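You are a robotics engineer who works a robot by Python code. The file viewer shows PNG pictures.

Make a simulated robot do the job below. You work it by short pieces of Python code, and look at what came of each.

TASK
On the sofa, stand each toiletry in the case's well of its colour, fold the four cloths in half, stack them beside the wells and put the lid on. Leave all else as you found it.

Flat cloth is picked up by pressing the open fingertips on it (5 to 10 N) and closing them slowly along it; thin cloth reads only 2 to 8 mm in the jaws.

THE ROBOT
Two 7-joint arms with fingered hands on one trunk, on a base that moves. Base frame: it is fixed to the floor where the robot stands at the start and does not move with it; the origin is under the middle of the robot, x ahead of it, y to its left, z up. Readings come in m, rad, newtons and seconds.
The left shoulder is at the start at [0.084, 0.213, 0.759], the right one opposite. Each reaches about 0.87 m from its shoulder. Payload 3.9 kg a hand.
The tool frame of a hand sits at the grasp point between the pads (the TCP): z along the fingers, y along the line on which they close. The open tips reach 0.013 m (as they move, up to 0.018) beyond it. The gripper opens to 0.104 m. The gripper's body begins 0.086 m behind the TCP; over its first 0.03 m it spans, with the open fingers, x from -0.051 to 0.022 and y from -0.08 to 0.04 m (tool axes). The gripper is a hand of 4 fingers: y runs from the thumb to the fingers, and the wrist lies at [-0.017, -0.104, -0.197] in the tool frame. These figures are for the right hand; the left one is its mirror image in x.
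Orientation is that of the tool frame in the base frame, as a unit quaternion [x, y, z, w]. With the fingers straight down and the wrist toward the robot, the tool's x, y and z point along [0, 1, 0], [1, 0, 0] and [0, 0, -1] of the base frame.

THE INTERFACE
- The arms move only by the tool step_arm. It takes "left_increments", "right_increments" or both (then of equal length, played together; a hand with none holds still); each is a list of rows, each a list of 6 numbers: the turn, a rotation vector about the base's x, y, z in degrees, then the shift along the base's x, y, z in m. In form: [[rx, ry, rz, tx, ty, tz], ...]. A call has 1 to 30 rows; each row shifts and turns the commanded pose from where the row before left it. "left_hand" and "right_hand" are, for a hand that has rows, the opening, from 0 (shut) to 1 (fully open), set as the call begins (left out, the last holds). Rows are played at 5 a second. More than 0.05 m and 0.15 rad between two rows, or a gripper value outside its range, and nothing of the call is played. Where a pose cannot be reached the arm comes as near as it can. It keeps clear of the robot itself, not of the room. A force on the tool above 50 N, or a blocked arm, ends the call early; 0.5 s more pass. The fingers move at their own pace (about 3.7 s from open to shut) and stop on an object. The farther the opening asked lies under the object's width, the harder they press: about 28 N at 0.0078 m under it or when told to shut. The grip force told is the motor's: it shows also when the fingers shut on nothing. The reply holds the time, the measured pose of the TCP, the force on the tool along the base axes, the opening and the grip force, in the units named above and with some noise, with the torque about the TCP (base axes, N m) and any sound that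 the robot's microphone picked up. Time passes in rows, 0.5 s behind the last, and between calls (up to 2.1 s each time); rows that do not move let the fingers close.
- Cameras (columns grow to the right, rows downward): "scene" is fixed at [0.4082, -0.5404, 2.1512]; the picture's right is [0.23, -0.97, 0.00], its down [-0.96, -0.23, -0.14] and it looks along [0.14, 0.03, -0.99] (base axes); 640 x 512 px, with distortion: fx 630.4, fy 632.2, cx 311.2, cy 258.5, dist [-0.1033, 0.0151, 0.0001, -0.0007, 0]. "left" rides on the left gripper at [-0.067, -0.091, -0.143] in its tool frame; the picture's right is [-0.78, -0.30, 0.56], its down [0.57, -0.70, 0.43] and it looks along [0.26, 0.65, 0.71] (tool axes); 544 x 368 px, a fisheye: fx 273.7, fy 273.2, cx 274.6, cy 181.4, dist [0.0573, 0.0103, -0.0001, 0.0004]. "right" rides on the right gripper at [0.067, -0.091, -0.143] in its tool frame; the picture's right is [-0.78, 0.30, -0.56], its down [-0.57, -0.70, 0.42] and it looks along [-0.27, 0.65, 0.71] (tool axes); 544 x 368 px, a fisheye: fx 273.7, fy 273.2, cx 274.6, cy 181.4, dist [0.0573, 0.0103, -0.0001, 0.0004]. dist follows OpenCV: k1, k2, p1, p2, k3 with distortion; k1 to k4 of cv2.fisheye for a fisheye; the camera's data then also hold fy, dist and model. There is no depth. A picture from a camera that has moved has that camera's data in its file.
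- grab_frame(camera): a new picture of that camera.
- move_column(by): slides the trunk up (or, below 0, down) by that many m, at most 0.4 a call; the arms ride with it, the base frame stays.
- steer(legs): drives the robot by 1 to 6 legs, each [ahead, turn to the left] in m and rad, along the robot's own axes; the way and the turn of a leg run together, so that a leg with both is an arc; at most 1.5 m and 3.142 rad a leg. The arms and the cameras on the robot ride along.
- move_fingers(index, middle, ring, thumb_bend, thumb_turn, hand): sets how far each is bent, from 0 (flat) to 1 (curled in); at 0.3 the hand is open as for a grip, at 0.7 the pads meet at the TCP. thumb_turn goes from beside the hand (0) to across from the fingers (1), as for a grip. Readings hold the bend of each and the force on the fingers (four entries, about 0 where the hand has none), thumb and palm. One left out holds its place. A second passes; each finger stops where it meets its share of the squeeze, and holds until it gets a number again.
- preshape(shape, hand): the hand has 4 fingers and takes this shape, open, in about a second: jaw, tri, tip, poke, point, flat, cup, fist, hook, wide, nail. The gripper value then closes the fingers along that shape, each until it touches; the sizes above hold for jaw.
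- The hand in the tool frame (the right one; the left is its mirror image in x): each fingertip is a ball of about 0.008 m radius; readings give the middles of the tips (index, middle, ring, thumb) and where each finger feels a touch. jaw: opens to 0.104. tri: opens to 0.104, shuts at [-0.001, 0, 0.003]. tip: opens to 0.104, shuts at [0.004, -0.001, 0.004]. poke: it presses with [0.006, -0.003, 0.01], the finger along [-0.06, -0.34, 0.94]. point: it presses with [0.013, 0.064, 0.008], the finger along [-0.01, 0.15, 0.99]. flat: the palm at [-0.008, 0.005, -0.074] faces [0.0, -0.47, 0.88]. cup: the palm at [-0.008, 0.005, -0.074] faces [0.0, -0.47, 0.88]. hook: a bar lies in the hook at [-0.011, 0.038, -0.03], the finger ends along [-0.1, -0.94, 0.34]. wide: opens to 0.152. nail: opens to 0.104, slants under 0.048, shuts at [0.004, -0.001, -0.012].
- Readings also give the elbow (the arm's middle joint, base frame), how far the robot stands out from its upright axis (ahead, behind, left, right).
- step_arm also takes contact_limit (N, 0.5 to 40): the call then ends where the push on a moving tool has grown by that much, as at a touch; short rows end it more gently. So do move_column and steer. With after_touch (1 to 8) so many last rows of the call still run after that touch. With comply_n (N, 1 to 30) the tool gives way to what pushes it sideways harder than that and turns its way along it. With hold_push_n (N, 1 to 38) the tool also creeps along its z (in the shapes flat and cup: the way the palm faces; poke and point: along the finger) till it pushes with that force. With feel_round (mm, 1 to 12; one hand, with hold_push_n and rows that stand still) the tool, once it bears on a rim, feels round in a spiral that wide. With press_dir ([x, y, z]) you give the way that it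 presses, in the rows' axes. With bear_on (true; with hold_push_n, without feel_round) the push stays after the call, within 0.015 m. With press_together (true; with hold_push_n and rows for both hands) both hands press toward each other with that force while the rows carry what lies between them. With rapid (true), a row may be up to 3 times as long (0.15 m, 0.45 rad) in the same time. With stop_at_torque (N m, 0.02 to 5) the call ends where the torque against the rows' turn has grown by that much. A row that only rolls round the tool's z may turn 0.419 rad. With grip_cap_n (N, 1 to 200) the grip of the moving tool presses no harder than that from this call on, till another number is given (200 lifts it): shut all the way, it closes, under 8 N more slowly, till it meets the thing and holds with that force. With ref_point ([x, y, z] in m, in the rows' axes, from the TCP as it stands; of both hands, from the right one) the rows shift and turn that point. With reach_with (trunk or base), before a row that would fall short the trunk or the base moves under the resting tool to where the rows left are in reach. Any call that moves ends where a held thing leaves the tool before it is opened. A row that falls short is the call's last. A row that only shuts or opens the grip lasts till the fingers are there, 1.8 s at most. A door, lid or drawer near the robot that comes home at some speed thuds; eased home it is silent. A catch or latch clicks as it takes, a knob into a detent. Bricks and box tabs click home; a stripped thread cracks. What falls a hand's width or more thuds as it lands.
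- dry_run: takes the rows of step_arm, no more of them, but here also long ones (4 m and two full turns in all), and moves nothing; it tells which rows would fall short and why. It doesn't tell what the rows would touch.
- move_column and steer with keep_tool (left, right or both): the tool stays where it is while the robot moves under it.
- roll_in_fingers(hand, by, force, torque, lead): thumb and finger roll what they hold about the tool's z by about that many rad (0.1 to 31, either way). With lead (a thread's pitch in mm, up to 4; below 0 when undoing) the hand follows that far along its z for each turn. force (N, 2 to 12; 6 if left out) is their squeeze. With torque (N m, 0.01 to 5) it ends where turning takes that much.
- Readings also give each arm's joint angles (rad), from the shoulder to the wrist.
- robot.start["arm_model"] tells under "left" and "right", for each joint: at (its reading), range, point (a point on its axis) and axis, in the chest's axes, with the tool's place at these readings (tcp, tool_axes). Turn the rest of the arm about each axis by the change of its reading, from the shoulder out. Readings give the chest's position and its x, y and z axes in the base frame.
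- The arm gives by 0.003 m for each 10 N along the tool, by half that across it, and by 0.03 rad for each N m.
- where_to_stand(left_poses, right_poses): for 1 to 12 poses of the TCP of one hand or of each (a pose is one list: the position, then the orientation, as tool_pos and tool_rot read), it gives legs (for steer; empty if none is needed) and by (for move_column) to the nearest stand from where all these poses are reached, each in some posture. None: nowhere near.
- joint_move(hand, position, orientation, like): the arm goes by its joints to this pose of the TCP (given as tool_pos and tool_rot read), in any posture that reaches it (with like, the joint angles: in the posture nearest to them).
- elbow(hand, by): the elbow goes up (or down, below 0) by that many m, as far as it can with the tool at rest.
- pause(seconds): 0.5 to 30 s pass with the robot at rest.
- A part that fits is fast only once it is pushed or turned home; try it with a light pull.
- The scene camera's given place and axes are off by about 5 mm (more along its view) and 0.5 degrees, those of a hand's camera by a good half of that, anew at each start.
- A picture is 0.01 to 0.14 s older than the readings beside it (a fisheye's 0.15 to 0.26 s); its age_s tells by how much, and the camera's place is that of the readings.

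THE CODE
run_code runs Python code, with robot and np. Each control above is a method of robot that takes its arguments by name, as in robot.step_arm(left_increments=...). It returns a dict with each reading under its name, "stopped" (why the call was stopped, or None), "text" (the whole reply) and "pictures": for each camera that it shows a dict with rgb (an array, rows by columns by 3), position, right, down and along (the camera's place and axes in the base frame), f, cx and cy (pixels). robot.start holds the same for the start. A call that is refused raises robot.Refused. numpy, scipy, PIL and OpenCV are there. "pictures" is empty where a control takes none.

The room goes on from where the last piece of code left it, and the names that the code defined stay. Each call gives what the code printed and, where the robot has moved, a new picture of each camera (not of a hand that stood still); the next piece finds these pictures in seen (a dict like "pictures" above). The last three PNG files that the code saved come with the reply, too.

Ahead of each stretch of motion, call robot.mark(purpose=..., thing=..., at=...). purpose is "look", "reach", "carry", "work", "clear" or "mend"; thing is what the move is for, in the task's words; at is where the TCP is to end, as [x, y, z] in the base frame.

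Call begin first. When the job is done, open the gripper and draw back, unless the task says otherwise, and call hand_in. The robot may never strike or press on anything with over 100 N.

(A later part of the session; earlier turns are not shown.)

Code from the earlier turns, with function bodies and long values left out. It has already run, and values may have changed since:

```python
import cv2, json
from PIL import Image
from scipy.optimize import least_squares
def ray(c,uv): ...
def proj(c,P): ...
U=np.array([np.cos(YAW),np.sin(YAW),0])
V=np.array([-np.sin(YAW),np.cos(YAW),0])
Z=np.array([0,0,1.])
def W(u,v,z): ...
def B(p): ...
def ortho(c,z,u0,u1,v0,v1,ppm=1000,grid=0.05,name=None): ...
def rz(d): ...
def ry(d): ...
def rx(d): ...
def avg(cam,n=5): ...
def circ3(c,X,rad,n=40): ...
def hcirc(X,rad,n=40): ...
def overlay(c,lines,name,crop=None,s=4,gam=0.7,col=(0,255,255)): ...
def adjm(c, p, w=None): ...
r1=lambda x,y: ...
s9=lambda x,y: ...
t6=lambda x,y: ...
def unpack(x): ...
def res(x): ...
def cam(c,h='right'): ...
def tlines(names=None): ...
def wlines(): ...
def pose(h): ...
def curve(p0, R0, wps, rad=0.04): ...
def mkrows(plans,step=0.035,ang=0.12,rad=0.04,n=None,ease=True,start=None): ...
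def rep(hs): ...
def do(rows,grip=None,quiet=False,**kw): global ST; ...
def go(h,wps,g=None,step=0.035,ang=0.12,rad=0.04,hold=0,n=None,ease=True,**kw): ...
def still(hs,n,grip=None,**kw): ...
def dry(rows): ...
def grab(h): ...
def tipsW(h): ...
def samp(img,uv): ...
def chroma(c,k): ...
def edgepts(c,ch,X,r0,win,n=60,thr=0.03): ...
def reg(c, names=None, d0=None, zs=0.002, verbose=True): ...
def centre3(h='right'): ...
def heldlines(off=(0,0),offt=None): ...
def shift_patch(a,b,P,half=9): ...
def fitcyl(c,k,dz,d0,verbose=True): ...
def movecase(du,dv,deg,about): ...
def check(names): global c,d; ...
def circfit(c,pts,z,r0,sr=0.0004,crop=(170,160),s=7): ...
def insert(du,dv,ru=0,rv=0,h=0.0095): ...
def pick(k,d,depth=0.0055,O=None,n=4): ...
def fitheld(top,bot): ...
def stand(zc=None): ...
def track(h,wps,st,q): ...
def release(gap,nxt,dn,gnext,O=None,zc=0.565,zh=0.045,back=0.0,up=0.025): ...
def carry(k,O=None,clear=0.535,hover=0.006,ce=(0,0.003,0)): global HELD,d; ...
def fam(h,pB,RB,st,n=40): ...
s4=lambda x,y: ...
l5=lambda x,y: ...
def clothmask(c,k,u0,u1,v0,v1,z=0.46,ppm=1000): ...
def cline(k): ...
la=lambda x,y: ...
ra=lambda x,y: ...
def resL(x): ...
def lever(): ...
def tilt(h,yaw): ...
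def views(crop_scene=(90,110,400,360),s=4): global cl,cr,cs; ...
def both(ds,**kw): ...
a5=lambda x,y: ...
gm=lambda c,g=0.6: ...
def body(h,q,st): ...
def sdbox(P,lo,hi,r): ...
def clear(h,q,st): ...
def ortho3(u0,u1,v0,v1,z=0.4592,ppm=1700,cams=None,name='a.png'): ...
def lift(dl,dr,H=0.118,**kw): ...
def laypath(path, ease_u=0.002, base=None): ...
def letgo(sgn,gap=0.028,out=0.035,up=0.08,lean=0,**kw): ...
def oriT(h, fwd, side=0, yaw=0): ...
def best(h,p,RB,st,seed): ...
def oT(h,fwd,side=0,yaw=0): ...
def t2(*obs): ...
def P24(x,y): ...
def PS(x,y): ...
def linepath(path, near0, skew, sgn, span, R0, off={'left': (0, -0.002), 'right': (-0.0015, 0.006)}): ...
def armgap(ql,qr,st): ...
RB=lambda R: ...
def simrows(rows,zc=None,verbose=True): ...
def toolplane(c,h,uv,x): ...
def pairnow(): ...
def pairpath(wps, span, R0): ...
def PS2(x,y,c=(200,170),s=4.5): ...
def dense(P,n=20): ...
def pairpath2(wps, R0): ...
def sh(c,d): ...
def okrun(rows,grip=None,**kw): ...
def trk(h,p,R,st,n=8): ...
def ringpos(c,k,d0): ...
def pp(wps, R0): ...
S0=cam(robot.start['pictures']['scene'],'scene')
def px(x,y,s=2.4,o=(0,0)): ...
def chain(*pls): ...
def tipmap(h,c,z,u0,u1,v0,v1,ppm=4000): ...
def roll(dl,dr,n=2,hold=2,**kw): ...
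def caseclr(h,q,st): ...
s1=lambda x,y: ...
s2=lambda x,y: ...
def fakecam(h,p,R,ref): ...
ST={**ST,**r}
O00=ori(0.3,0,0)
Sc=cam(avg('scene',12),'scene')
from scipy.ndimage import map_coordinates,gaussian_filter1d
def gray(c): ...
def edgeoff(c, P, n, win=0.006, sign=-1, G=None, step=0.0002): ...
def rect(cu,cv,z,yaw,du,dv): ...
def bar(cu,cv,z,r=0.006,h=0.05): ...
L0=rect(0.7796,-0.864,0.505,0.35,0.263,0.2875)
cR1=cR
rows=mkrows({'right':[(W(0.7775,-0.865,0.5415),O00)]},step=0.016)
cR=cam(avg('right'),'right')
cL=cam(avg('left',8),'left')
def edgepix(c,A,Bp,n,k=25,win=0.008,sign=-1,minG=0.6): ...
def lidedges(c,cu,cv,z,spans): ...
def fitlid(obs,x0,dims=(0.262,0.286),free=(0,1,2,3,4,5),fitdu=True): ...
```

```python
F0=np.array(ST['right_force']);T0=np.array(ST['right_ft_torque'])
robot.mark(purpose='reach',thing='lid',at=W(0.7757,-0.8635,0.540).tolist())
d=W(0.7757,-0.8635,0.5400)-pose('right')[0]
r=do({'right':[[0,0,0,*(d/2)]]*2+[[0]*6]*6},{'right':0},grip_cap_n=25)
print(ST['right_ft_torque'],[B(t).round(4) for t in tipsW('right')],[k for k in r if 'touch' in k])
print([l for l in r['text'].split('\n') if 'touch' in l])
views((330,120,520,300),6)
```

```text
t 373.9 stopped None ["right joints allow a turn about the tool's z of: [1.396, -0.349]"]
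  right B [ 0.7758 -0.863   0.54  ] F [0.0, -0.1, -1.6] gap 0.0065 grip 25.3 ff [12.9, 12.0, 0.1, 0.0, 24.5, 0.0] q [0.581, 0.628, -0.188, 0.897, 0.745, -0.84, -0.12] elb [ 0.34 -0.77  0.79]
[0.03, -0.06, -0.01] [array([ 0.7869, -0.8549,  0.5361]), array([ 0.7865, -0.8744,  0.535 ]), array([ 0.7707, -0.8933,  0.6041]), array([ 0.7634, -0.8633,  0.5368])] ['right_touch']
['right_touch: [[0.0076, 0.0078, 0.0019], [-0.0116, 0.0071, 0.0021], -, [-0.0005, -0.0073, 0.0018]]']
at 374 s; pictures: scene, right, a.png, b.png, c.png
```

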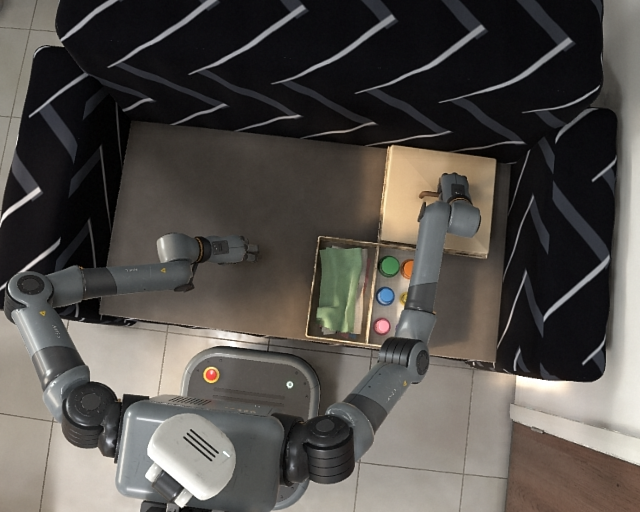

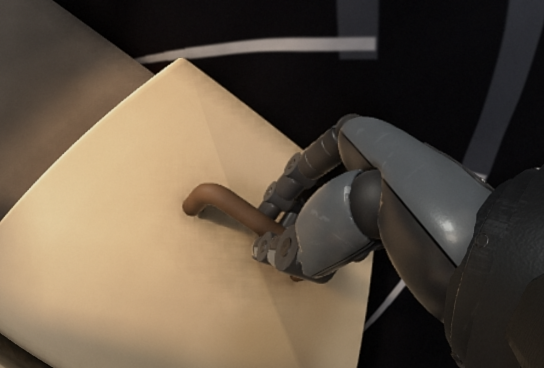

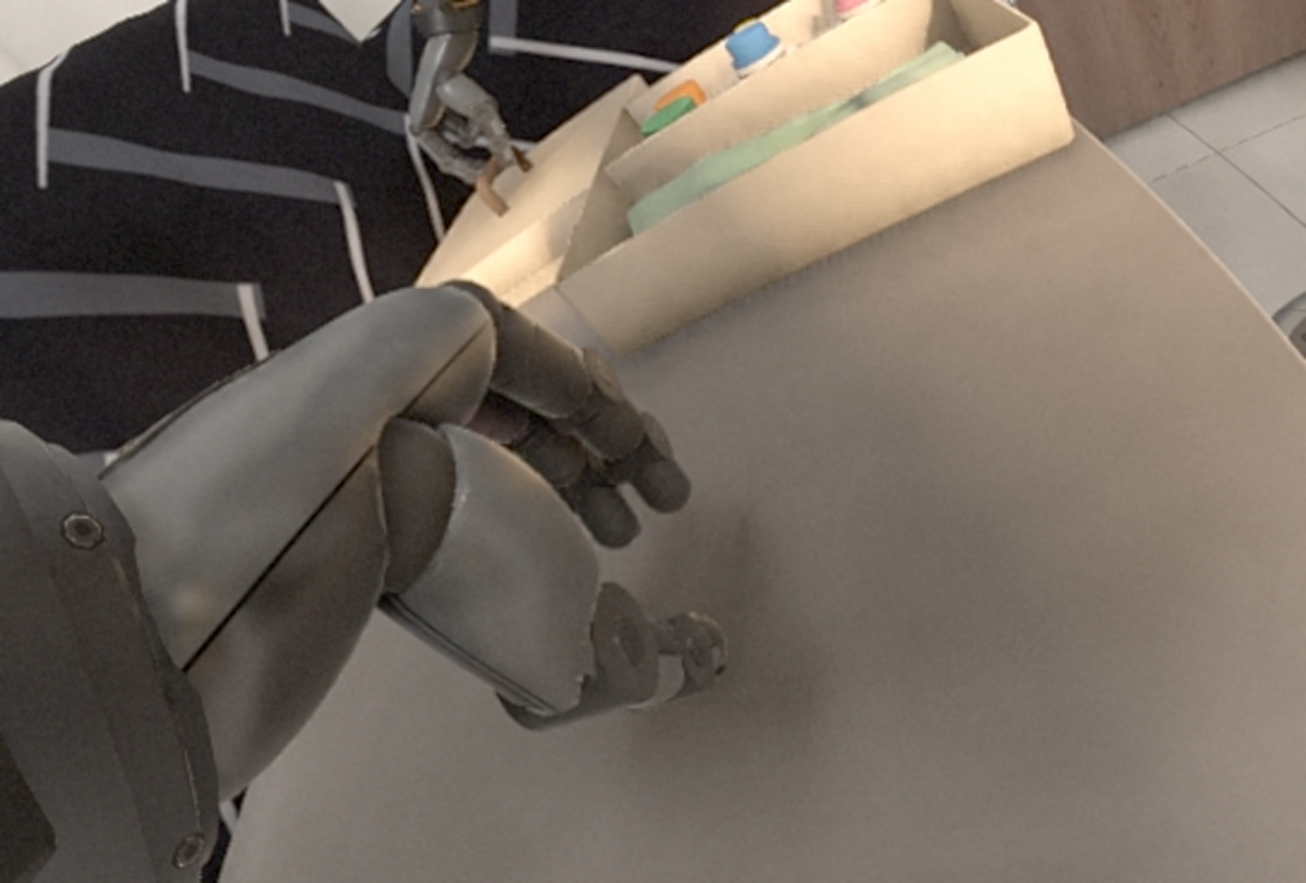

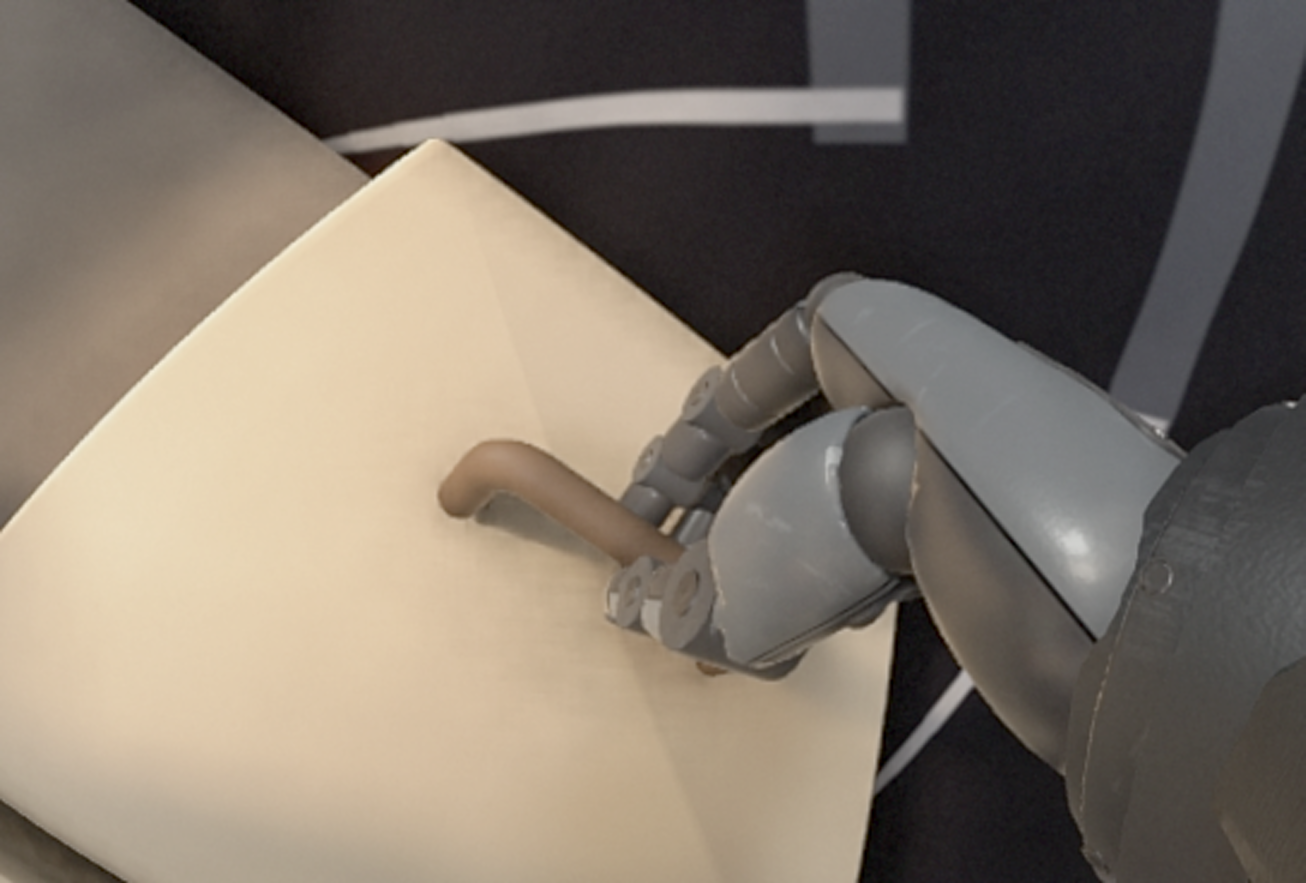

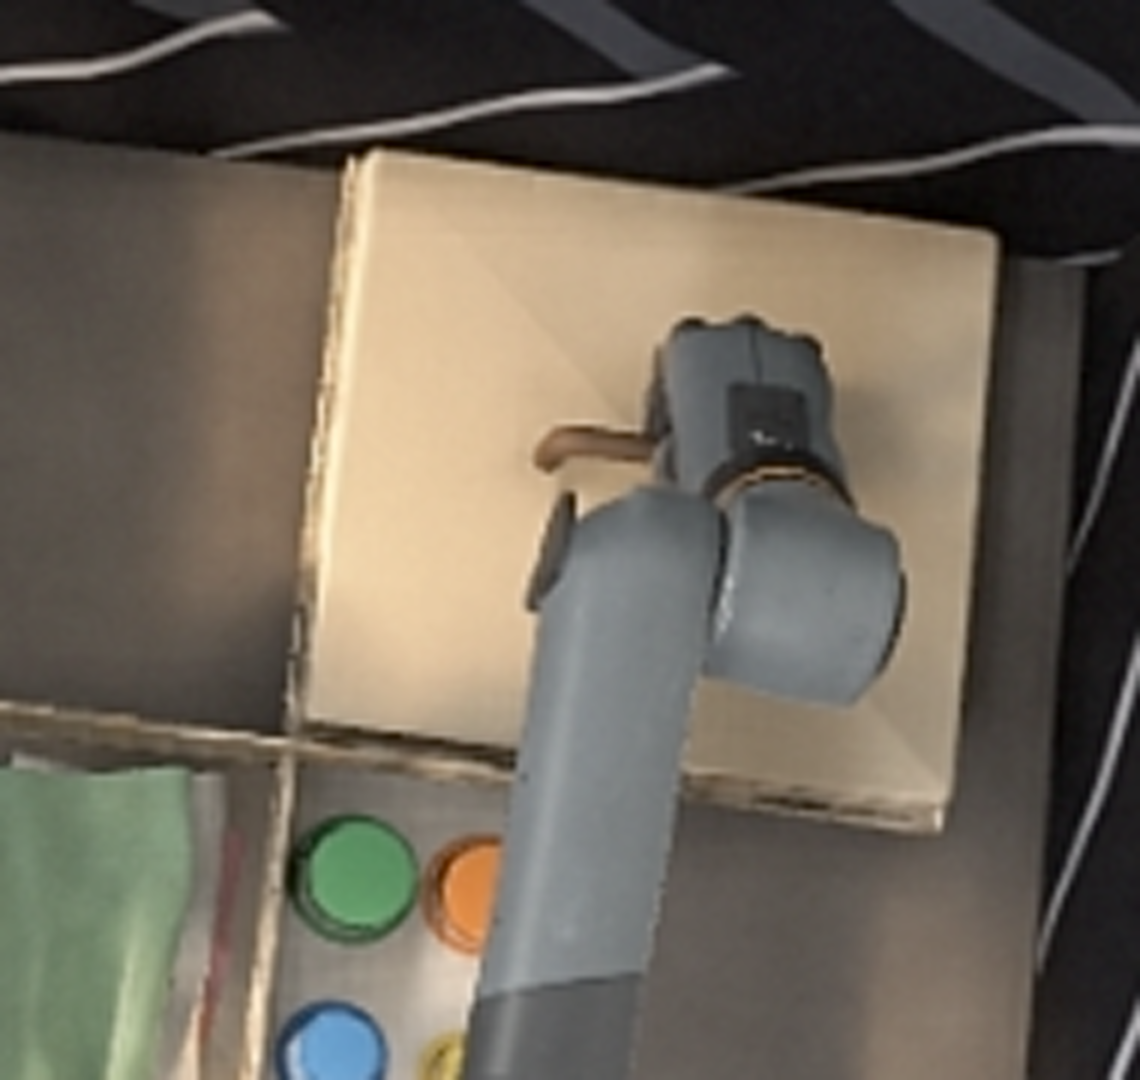

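```python
robot.mark(purpose='carry',thing='lid',at=W(0.7757,-0.8635,0.64).tolist())
r=okrun({'right':[[0,0,0,0,0,z] for z in(0.002,0.005,0.007,0.006)]},{'right':0})
print(ST['right_ft_torque'],ST['right_touch'])
cR=cam(avg('right'),'right')
SP=dict(L=(-0.07,0.12),R=(-0.02,0.06),F=(-0.005,0.135),N=(0.06,0.12))
b=B(pose('right')[0]);E=lidedges(cR,b[0],b[1],b[2]-0.036,SP)
x=fitlid([(cR,E)],(b[0],b[1],b[2]-0.036,0.3,0,0),fitdu=False);print('lid centre - TCP',(x[:3]-b).round(4))
views((330,120,520,300),6)
```

```text
t 375.4 stopped None ["right joints allow a turn about the tool's z of: [1.396, -0.349]"]
  right B [ 0.7762 -0.8632  0.561 ] F [-0.2, -0.1, -3.6] gap 0.0065 grip 24.9 ff [12.8, 12.0, 0.0, 0.1, 24.4, 0.0] q [0.565, 0.649, -0.173, 0.97, 0.735, -0.894, -0.089] elb [ 0.34 -0.78  0.8 ]
[0.03, -0.1, -0.02] [[0.0078, 0.0074, 0.0026], [-0.011, 0.0072, 0.0033], None, [-0.0001, -0.0071, 0.0021]]
[ 0.776  -0.8627  0.5252  0.0933  0.3708 -0.2506  0.262 ] {(0, 'L'): (25, 0.09), (0, 'R'): (25, 0.16), (0, 'F'): (25, 0.11), (0, 'N'): (6, 0.1)}
lid centre - TCP [-0.0002  0.0005 -0.0358]
at 375 s; pictures: scene, right, a.png, b.png, c.png
```

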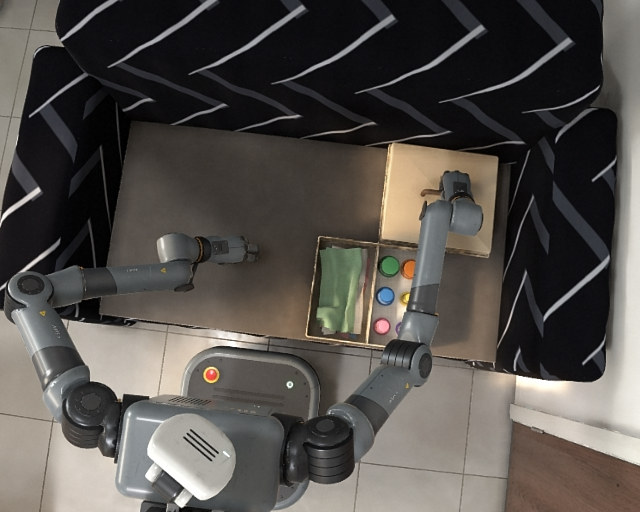

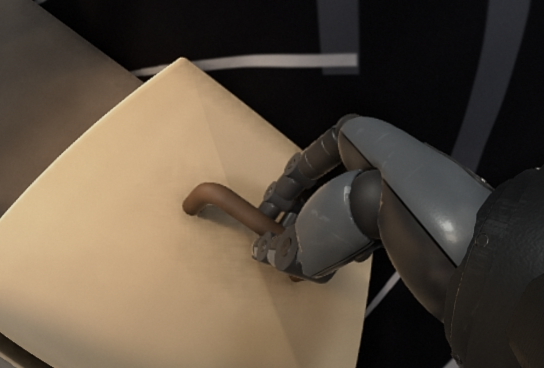

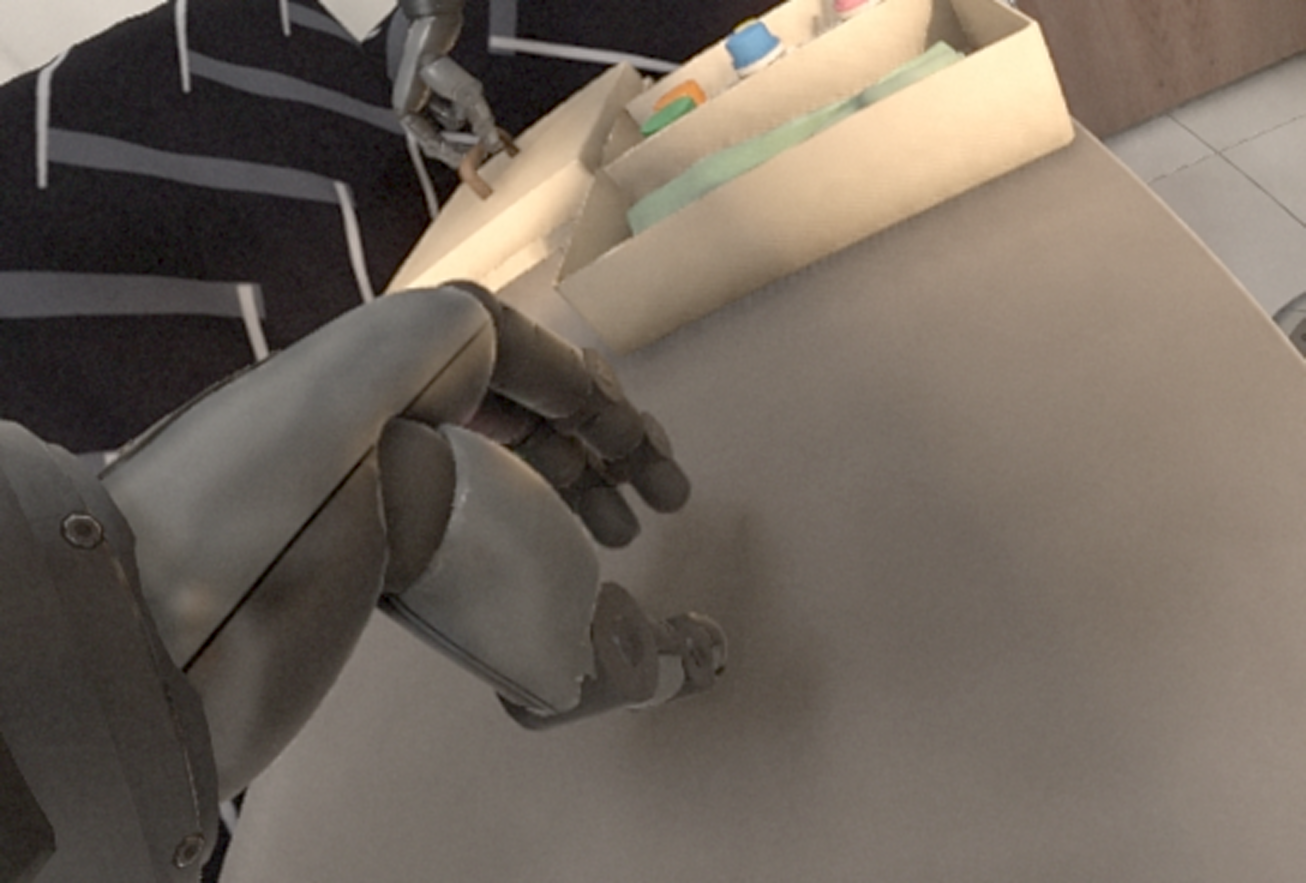

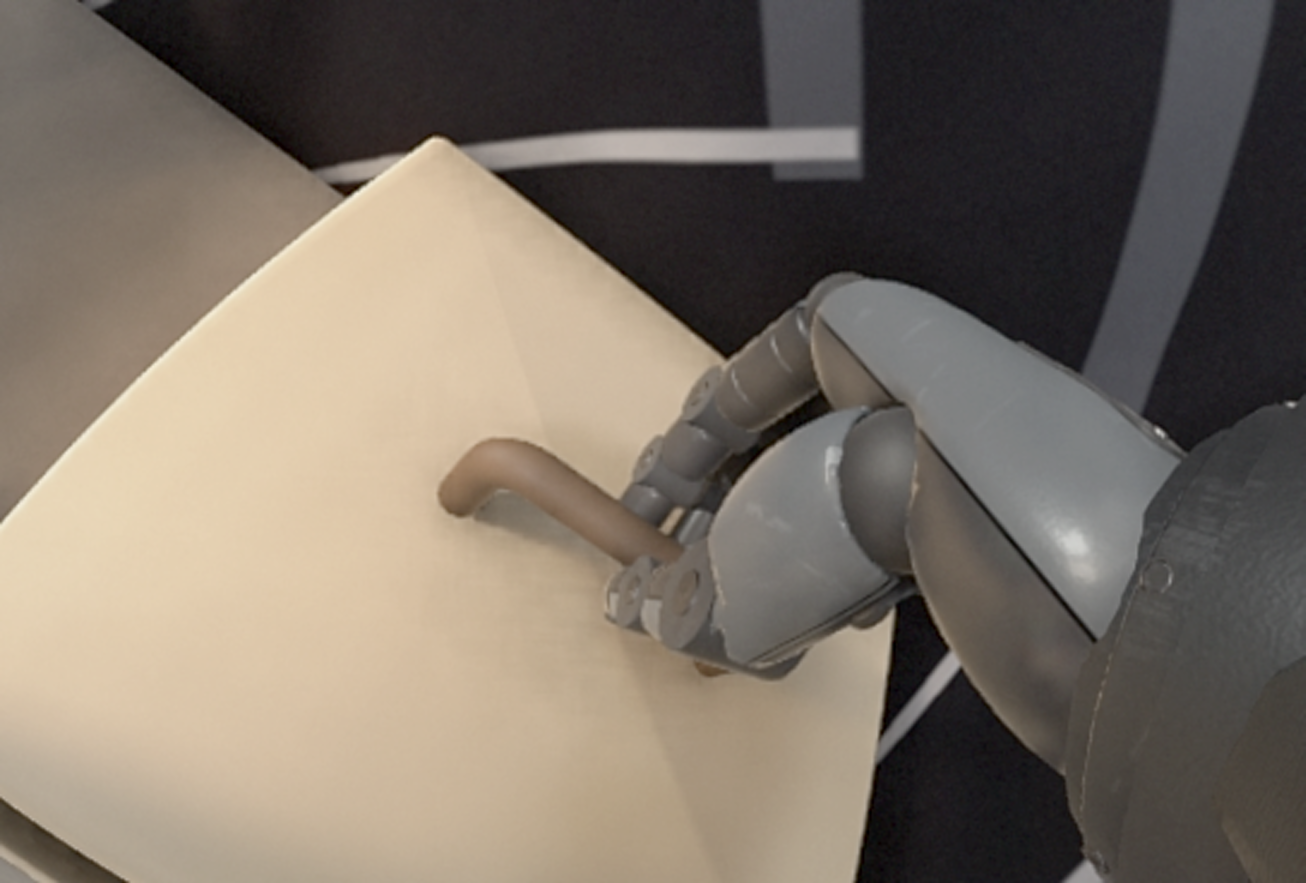

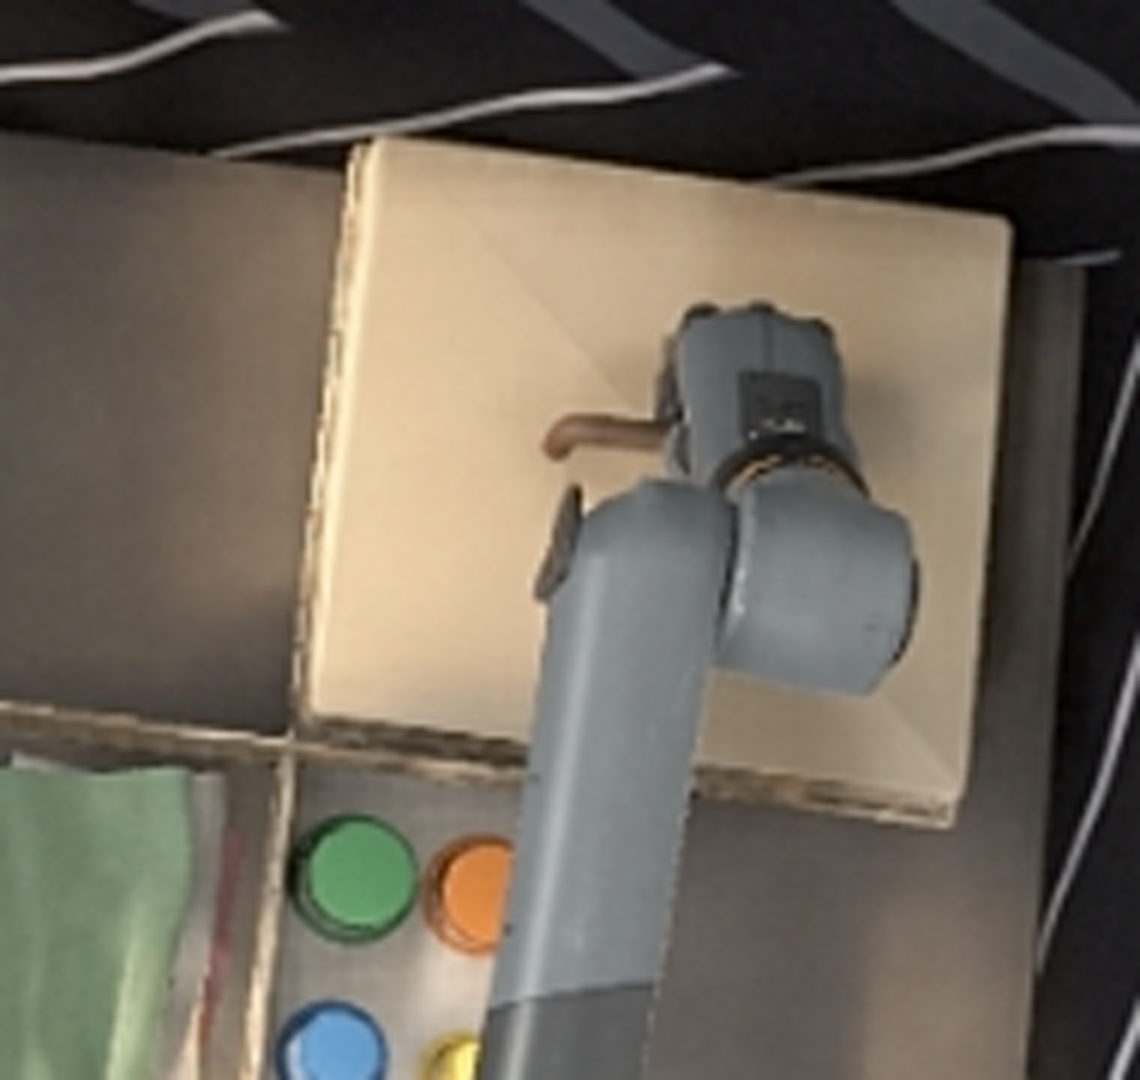

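```python
Sn=cam(avg('scene',16),'scene')
def prof(c,A,Bp,n,win=0.014,k=60):
    G=gray(c);s=np.arange(-win,win+1e-9,0.0002);P=np.linspace(A,Bp,k)
    M=np.array([map_coordinates(G,proj(c,p+s[:,None]*n).reshape(-1,2).T[::-1],order=3) for p in P]);return s,M.mean(0)
def plot(curves,name,w=420,h=260):
    ims=[]
    for title,ls in curves:
        im=np.full((h,w,3),255,np.uint8)
        s=ls[0][0];X=lambda t:((t-s[0])/(s[-1]-s[0])*(w-1))
        for t in np.arange(-0.014,0.0141,0.002):
            cv2.line(im,(int(X(t)),0),(int(X(t)),h),(220,220,220) if abs(t)>1e-6 else (120,120,120),1);cv2.putText(im,'%d'%round(t*1000),(int(X(t))-6,h-4),0,0.3,(0,0,0),1)
        for (s_,g),col in zip(ls,((255,0,0),(0,140,0),(0,0,255),(200,0,200))):
            cv2.polylines(im,[np.c_[X(s_),h-1-g].astype(np.int32)],False,col,1,cv2.LINE_AA)
        cv2.putText(im,title,(5,14),0,0.5,(0,0,0),1);cv2.rectangle(im,(0,0),(w-1,h-1),(0,0,0));ims.append(im)
    while len(ims)%2: ims.append(np.full((h,w,3),255,np.uint8))
    Image.fromarray(np.concatenate([np.concatenate(ims[i:i+2],1) for i in range(0,len(ims),2)],0)).save(name)
zr=0.518
Sr=cam(robot.grab_frame(camera='scene')['pictures']['scene'],'scene')
plot([('left v=-0.556',[prof(Sn,W(a,-0.556,zr),W(b,-0.556,zr),V) for a,b in((0.39,0.46),(0.47,0.54),(0.55,0.62))]),
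      ('far u=0.638',[prof(Sn,W(0.638,a,zr),W(0.638,b,zr),U) for a,b in((-0.57,-0.63),(-0.64,-0.70))]),
      ('near u=0.375',[prof(Sn,W(0.375,a,zr),W(0.375,b,zr),-U) for a,b in((-0.57,-0.63),(-0.64,-0.70),(-0.72,-0.76))]),
      ('right v=-0.843 (earlier picture)',[prof(CSg,W(a,-0.843,zr),W(b,-0.843,zr),-V) for a,b in((0.39,0.46),(0.47,0.54),(0.55,0.62))] if 'CSg' in globals() else [prof(Sn,W(0.39,-0.843,zr),W(0.62,-0.843,zr),-V)])],'a.png')
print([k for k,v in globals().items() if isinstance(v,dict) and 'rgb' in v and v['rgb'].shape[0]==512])
```

```text
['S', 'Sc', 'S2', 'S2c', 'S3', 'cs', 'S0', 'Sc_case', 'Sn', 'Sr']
at 375 s; pictures: a.png
```

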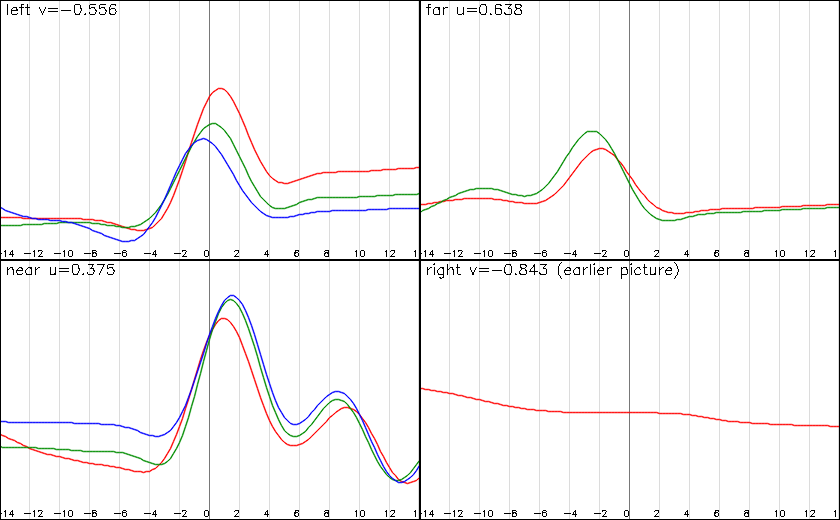

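```python
def peak(c,A,Bp,n,win=0.008):
    s,g=prof(c,A,Bp,n,win,30);return round(float(s[np.argmax(g)]),4)
for nm,c in(('S0',S0),('Sn',Sn)):
    print(nm,'left',[round(-0.56+peak(c,W(a,-0.56,zr),W(b,-0.56,zr),V),4) for a,b in((0.39,0.46),(0.47,0.54),(0.55,0.62))],
     'div',[round(-0.716+peak(c,W(a,-0.716,0.513),W(b,-0.716,0.513),V),4) for a,b in((0.39,0.46),(0.47,0.54),(0.55,0.62))],
     'right',[round(-0.847+peak(c,W(a,-0.847,zr),W(b,-0.847,zr),V,0.006),4) for a,b in((0.39,0.46),(0.47,0.54),(0.55,0.62))])
    print('   far',[round(0.634+peak(c,W(0.634,a,zr),W(0.634,b,zr),U,0.006),4) for a,b in((-0.58,-0.64),(-0.64,-0.70),(-0.73,-0.78),(-0.78,-0.83))],'near',[round(0.372+peak(c,W(0.372,a,zr),W(0.372,b,zr),U,0.005),4) for a,b in((-0.58,-0.64),(-0.64,-0.70),(-0.73,-0.77),(-0.78,-0.83))])
zt=0.505
plot([('lid left v=-0.72',[prof(S0,W(a,-0.72,zt),W(b,-0.72,zt),V) for a,b in((0.67,0.74),(0.75,0.82),(0.83,0.89))]),
      ('lid far u=0.91',[prof(S0,W(0.91,a,zt),W(0.91,b,zt),U) for a,b in((-0.74,-0.82),(-0.83,-0.9),(-0.91,-0.99))]),
      ('lid near u=0.648',[prof(S0,W(0.648,a,zt),W(0.648,b,zt),-U) for a,b in((-0.87,-0.93),(-0.93,-0.99))]),
      ('lid right v=-1.007',[prof(S0,W(a,-1.007,zt),W(b,-1.007,zt),-V) for a,b in((0.67,0.74),(0.75,0.82),(0.83,0.89))])],'a.png')
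overlay(S0,[],'b.png',(295,135,510,365),5,0.8)
```

```text
S0 left [-0.5658, -0.5652, -0.5648] div [-0.7236, -0.723, -0.7218] right [-0.8504, -0.8502, -0.85]
   far [0.63, 0.6298, 0.6304, 0.6306] near [0.3682, 0.3688, 0.369, 0.3698]
Sn left [-0.5552, -0.5558, -0.5564] div [-0.7126, -0.713, -0.7142] right [-0.8426, -0.8422, -0.8468]
   far [0.6362, 0.6356, 0.6344, 0.6346] near [0.374, 0.3736, 0.3736, 0.367]
at 375 s; pictures: a.png, b.png
```

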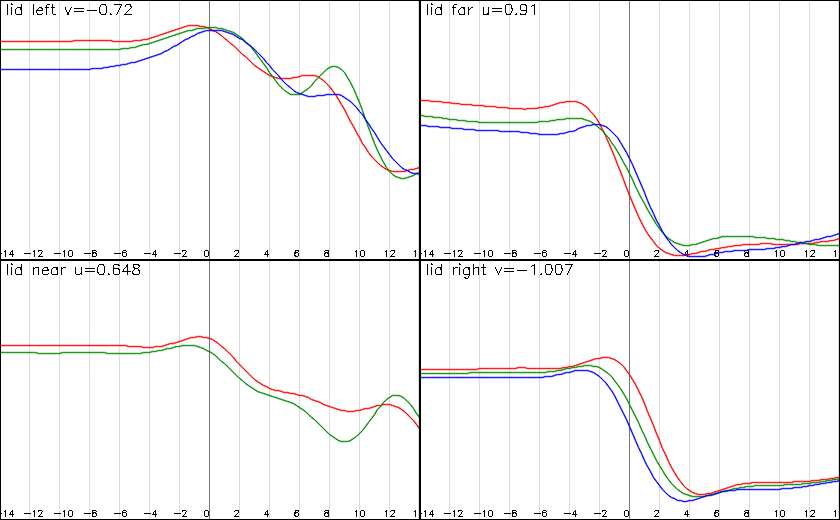

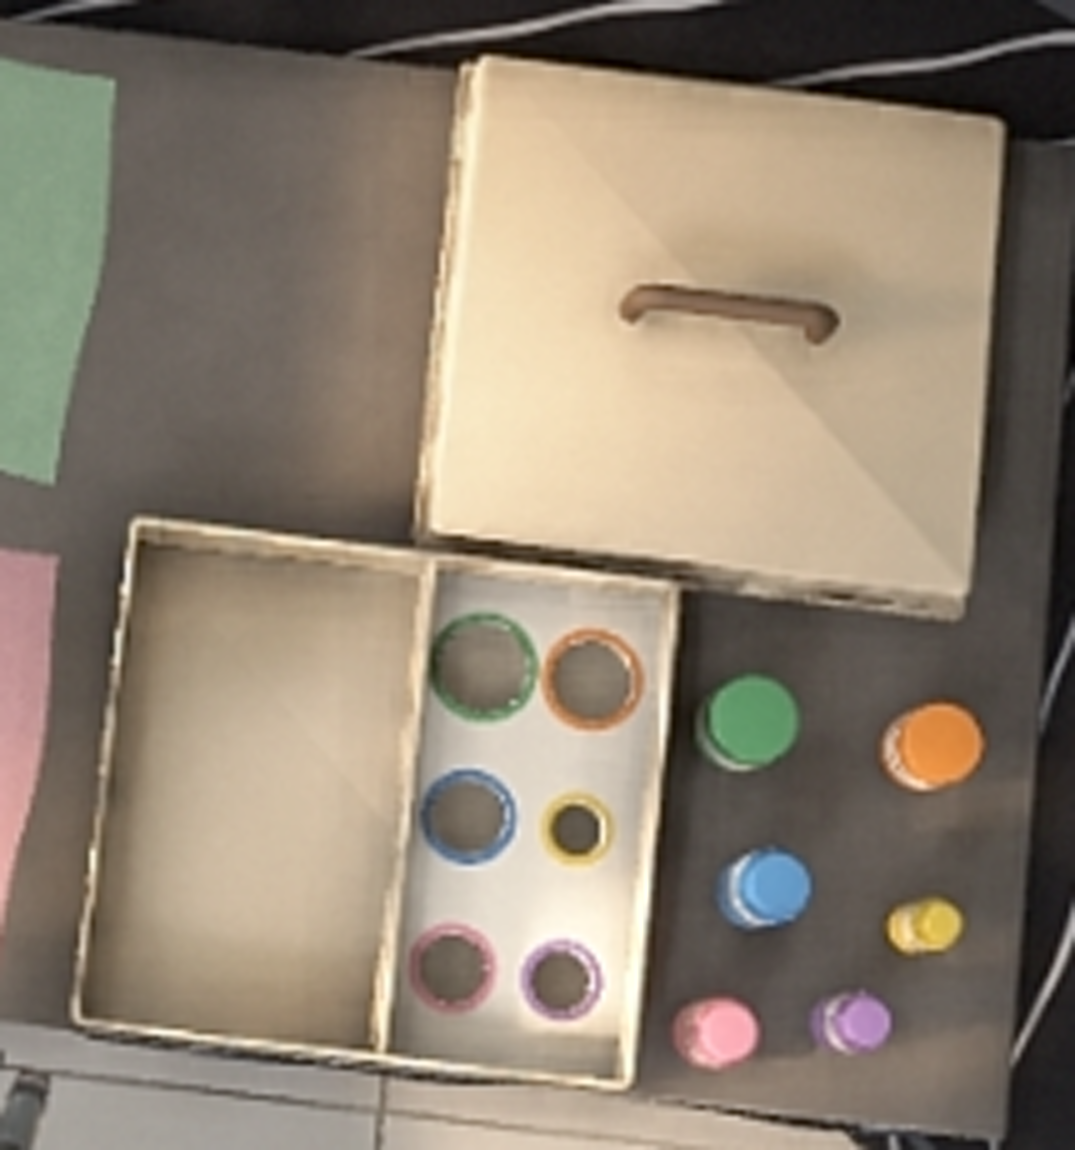

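```python
p0,R0=pose('right');b=B(p0)
R1=rz(-0.32)@R0
wp=[(W(b[0],b[1],0.643),R0),(W(0.5025,-0.6955,0.640),R1),(W(0.5025,-0.6955,0.611),R1)]
rows=mkrows({'right':wp},step=0.024,ang=0.1,rad=0.022)
X=np.cumsum(np.array(rows['right'])[:,3:],0)+p0;print(len(X));print(np.array([B(x) for x in X]).round(3).tolist());simrows(rows)
robot.mark(purpose='carry',thing='lid',at=W(0.5025,-0.6955,0.588).tolist())
r=okrun(rows,{'right':0})
print(ST['right_ft_torque'],ST['right_touch'])
Sh=cam(avg('scene',16),'scene');cR=cam(avg('right'),'right');cL=cam(avg('left',8),'left')
b=B(pose('right')[0]);E=lidedges(cR,b[0],b[1],b[2]-0.036,SP)
x=fitlid([(cR,E)],(b[0],b[1],b[2]-0.036,0,0,0),fitdu=False);print('lid centre - TCP',(x[:3]-b).round(4))
overlay(cL,[],'a.png',(190,0,490,170),4.3,0.7);overlay(cR,[],'b.png',None,2.4,0.7);overlay(Sh,[],'c.png',(290,215,450,375),7,0.8)
```

```text
19
[[0.776, -0.863, 0.573], [0.776, -0.863, 0.596], [0.776, -0.863, 0.619], [0.769, -0.859, 0.64], [0.749, -0.847, 0.643], [0.73, -0.835, 0.642], [0.71, -0.822, 0.642], [0.69, -0.81, 0.642], [0.67, -0.798, 0.642], [0.65, -0.786, 0.642], [0.63, -0.774, 0.641], [0.61, -0.762, 0.641], [0.59, -0.749, 0.641], [0.57, -0.737, 0.641], [0.551, -0.725, 0.641], [0.531, -0.713, 0.64], [0.511, -0.701, 0.638], [0.502, -0.695, 0.619], [0.502, -0.695, 0.611]]
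max err 0.0002 left clr (0.079, 'fore') right clr (0.114, 'hand') gap ((0.312, ('hand', 'cam')), 18) q end [ 0.97  0.97 -1.67  1.88  1.24 -0.13 -0.16] [-0.42  0.58 -0.15  2.38  0.23 -1.21  0.43]
t 379.6 stopped None ["right joints allow a turn about the tool's z of: [1.745, -4.189]"]
  right B [ 0.5024 -0.694   0.61  ] F [0.1, -0.1, -3.3] gap 0.0065 grip 24.7 ff [12.6, 12.0, 0.1, 0.1, 24.4, 0.1] q [-0.417, 0.572, -0.147, 2.375, 0.232, -1.21, 0.419] elb [ 0.06 -0.77  0.74]
[0.03, -0.04, 0.01] [[0.0079, 0.0064, 0.002], [-0.0114, 0.006, 0.0035], None, [0.0007, -0.0075, 0.0027]]
[ 0.5029 -0.6937  0.5744 -0.2828 -0.3003  0.0271  0.262 ] {(0, 'L'): (25, 0.06), (0, 'R'): (25, 0.09), (0, 'F'): (25, 0.13), (0, 'N'): (6, 0.02)}
lid centre - TCP [ 0.0005  0.0003 -0.0356]
at 380 s; pictures: scene, right, a.png, b.png, c.png
```

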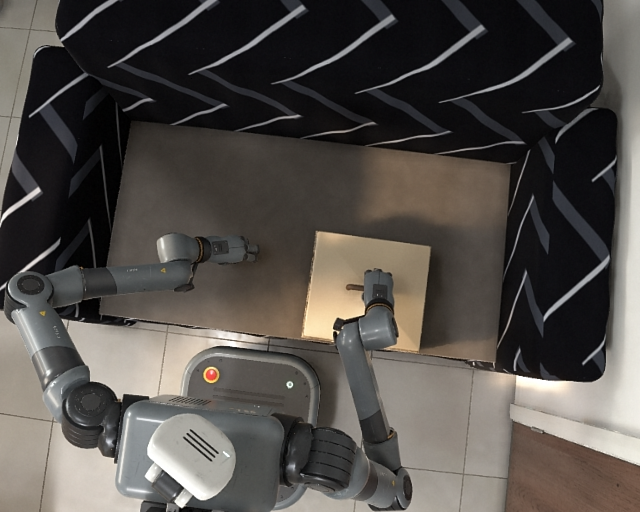

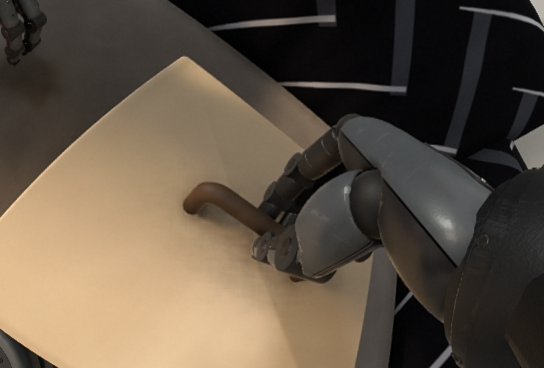

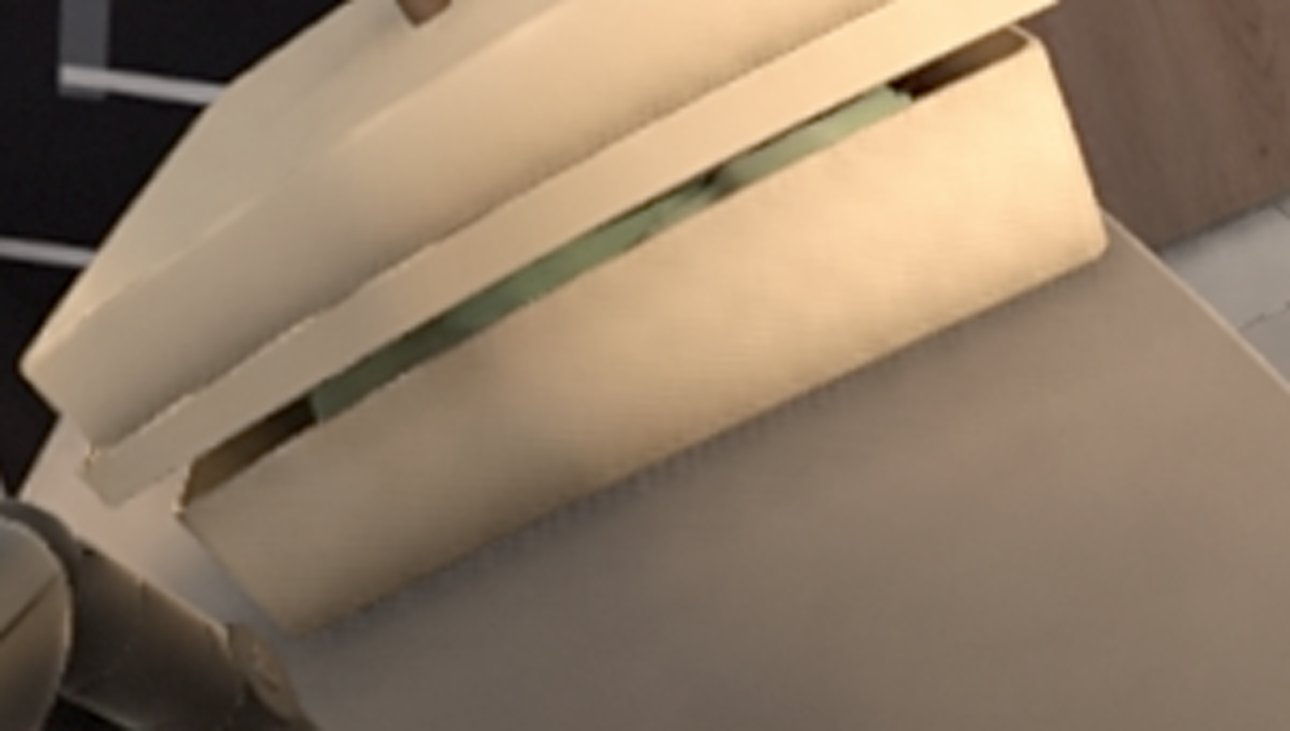

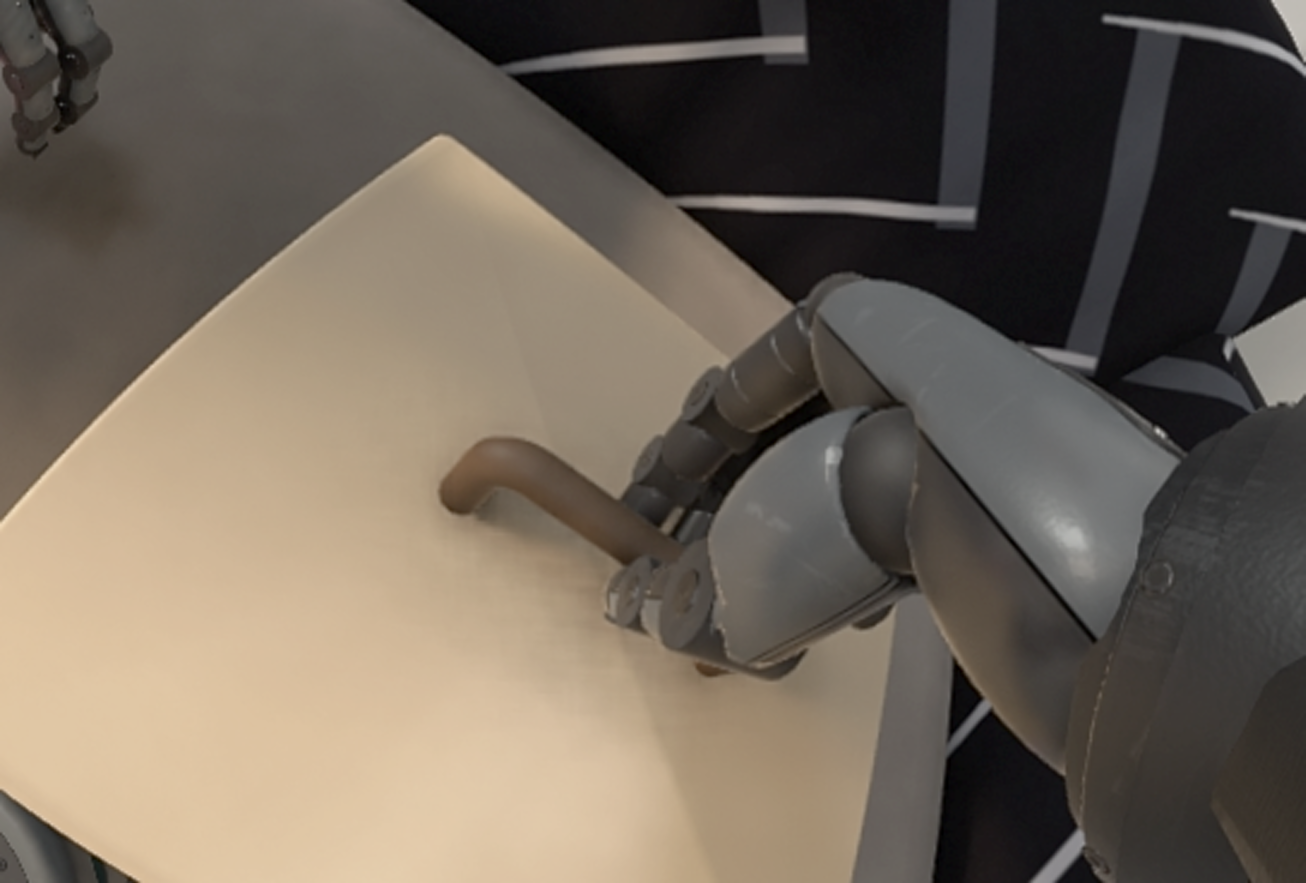

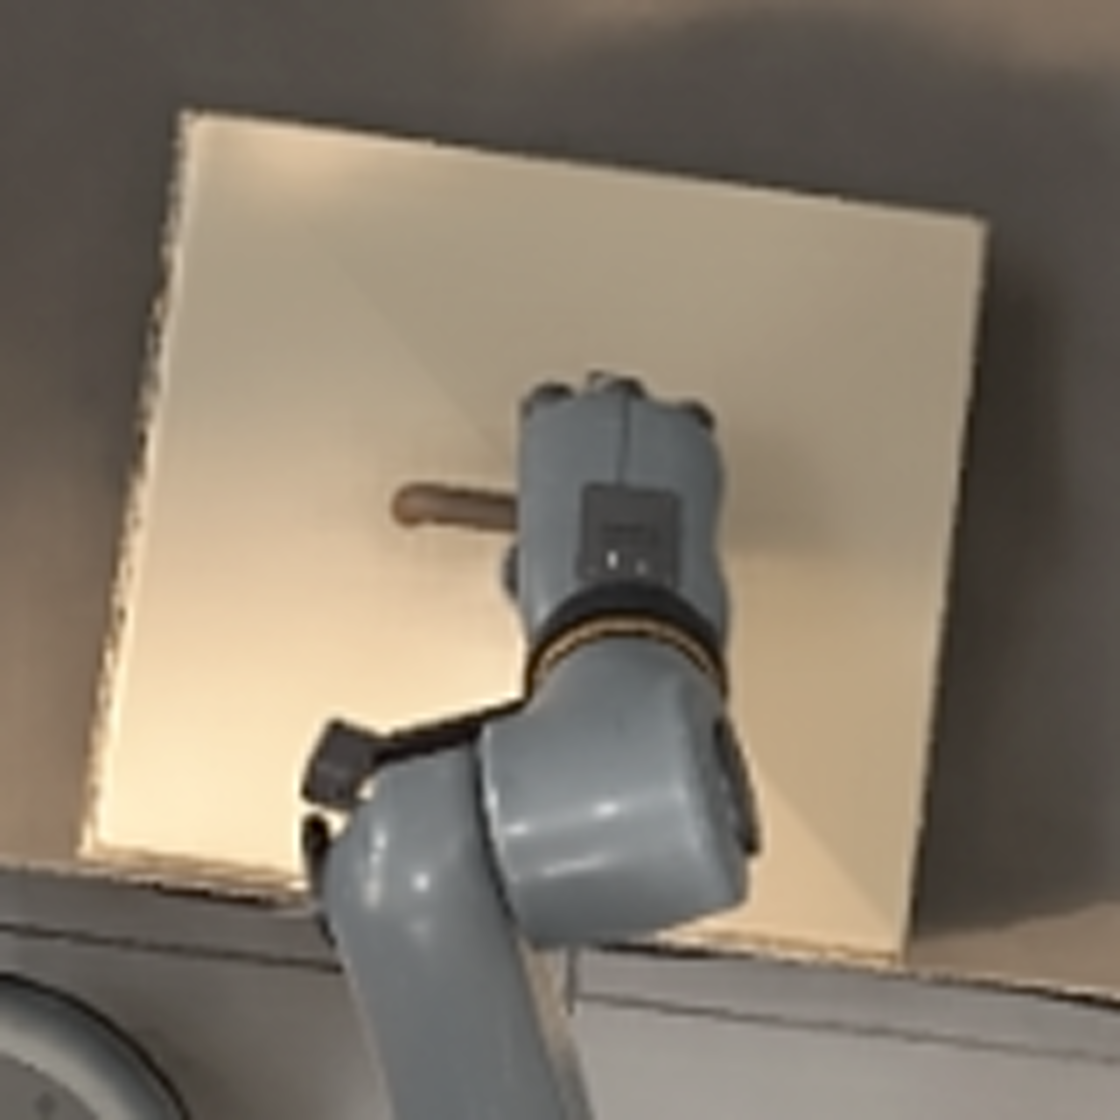

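```python
zt=0.576
def edgepos(c,A,Bp,n,win=0.012):
    s,g=prof(c,A,Bp,n,win,40);d=-np.gradient(gaussian_filter1d(g,1.5));return round(float(s[np.argmax(d)]),4)
def lidcheck(c,zt,name='a.png'):
    vl,vr,uf,un=-0.6985+0.144,-0.6985-0.144,0.5045+0.132,0.5045-0.132
    Ls=((0.39,0.46),(0.47,0.54),(0.55,0.62));Fs=((-0.57,-0.65),(-0.66,-0.74),(-0.75,-0.83));Ns=((-0.57,-0.62),(-0.79,-0.83))
    plot([('left',[prof(c,W(a,vl,zt),W(b,vl,zt),V) for a,b in Ls]),('far',[prof(c,W(uf,a,zt),W(uf,b,zt),U) for a,b in Fs]),
          ('near',[prof(c,W(un,a,zt),W(un,b,zt),-U) for a,b in Ns]),('right',[prof(c,W(a,vr,zt),W(b,vr,zt),-V) for a,b in Ls])],name)
    print('far edge',[edgepos(c,W(uf,a,zt),W(uf,b,zt),U) for a,b in Fs],'right edge',[edgepos(c,W(a,vr,zt),W(b,vr,zt),-V) for a,b in Ls],'left edge',[edgepos(c,W(a,vl,zt),W(b,vl,zt),V) for a,b in Ls])
lidcheck(Sh,zt)
# side view: register the left camera on the case, then place the lid's skirt
def vplane(c,v,u0,u1,z0,z1,ppm=3500,grid=0.01):
    nu=int((u1-u0)*ppm);nz=int((z1-z0)*ppm);uu,zz=np.meshgrid(u1-(np.arange(nu)+.5)/ppm,z1-(np.arange(nz)+.5)/ppm)
    P=uu[...,None]*U+v*V+zz[...,None]*Z;uv=proj(c,P.reshape(-1,3)).reshape(nz,nu,2).astype(np.float32)
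    im=cv2.remap(gm(c)['rgb'],uv[...,0],uv[...,1],cv2.INTER_CUBIC);o=im.copy()
    for u in np.arange(np.ceil(u0/grid)*grid,u1,grid):
        x=int((u1-u)*ppm);cv2.line(o,(x,0),(x,nz),(0,255,255),1)
        if round(u*100)%2==0:
            for m in(o,im): cv2.putText(m,'%.2f'%u,(x+2,10),0,0.35,(255,0,0),1)
    for z in np.arange(np.ceil(z0/grid)*grid,z1,grid):
        y=int((z1-z)*ppm);cv2.line(o,(0,y),(nu,y),(0,255,255),1)
        for m in(o,im): cv2.putText(m,'%.2f'%z,(0,y-2),0,0.35,(255,0,0),1)
    return cv2.addWeighted(im,0.8,o,0.2,0)
Image.fromarray(vplane(cL,-0.5545,0.34,0.68,0.445,0.60,4000)).save('b.png');print(B(cL['position']))
```

```text
far edge [0.002, 0.001, 0.0] right edge [-0.0032, -0.0022, -0.0012] left edge [0.0044, 0.0036, 0.003]
[ 0.4563 -0.2747  0.6339]
at 380 s; pictures: a.png, b.png
```

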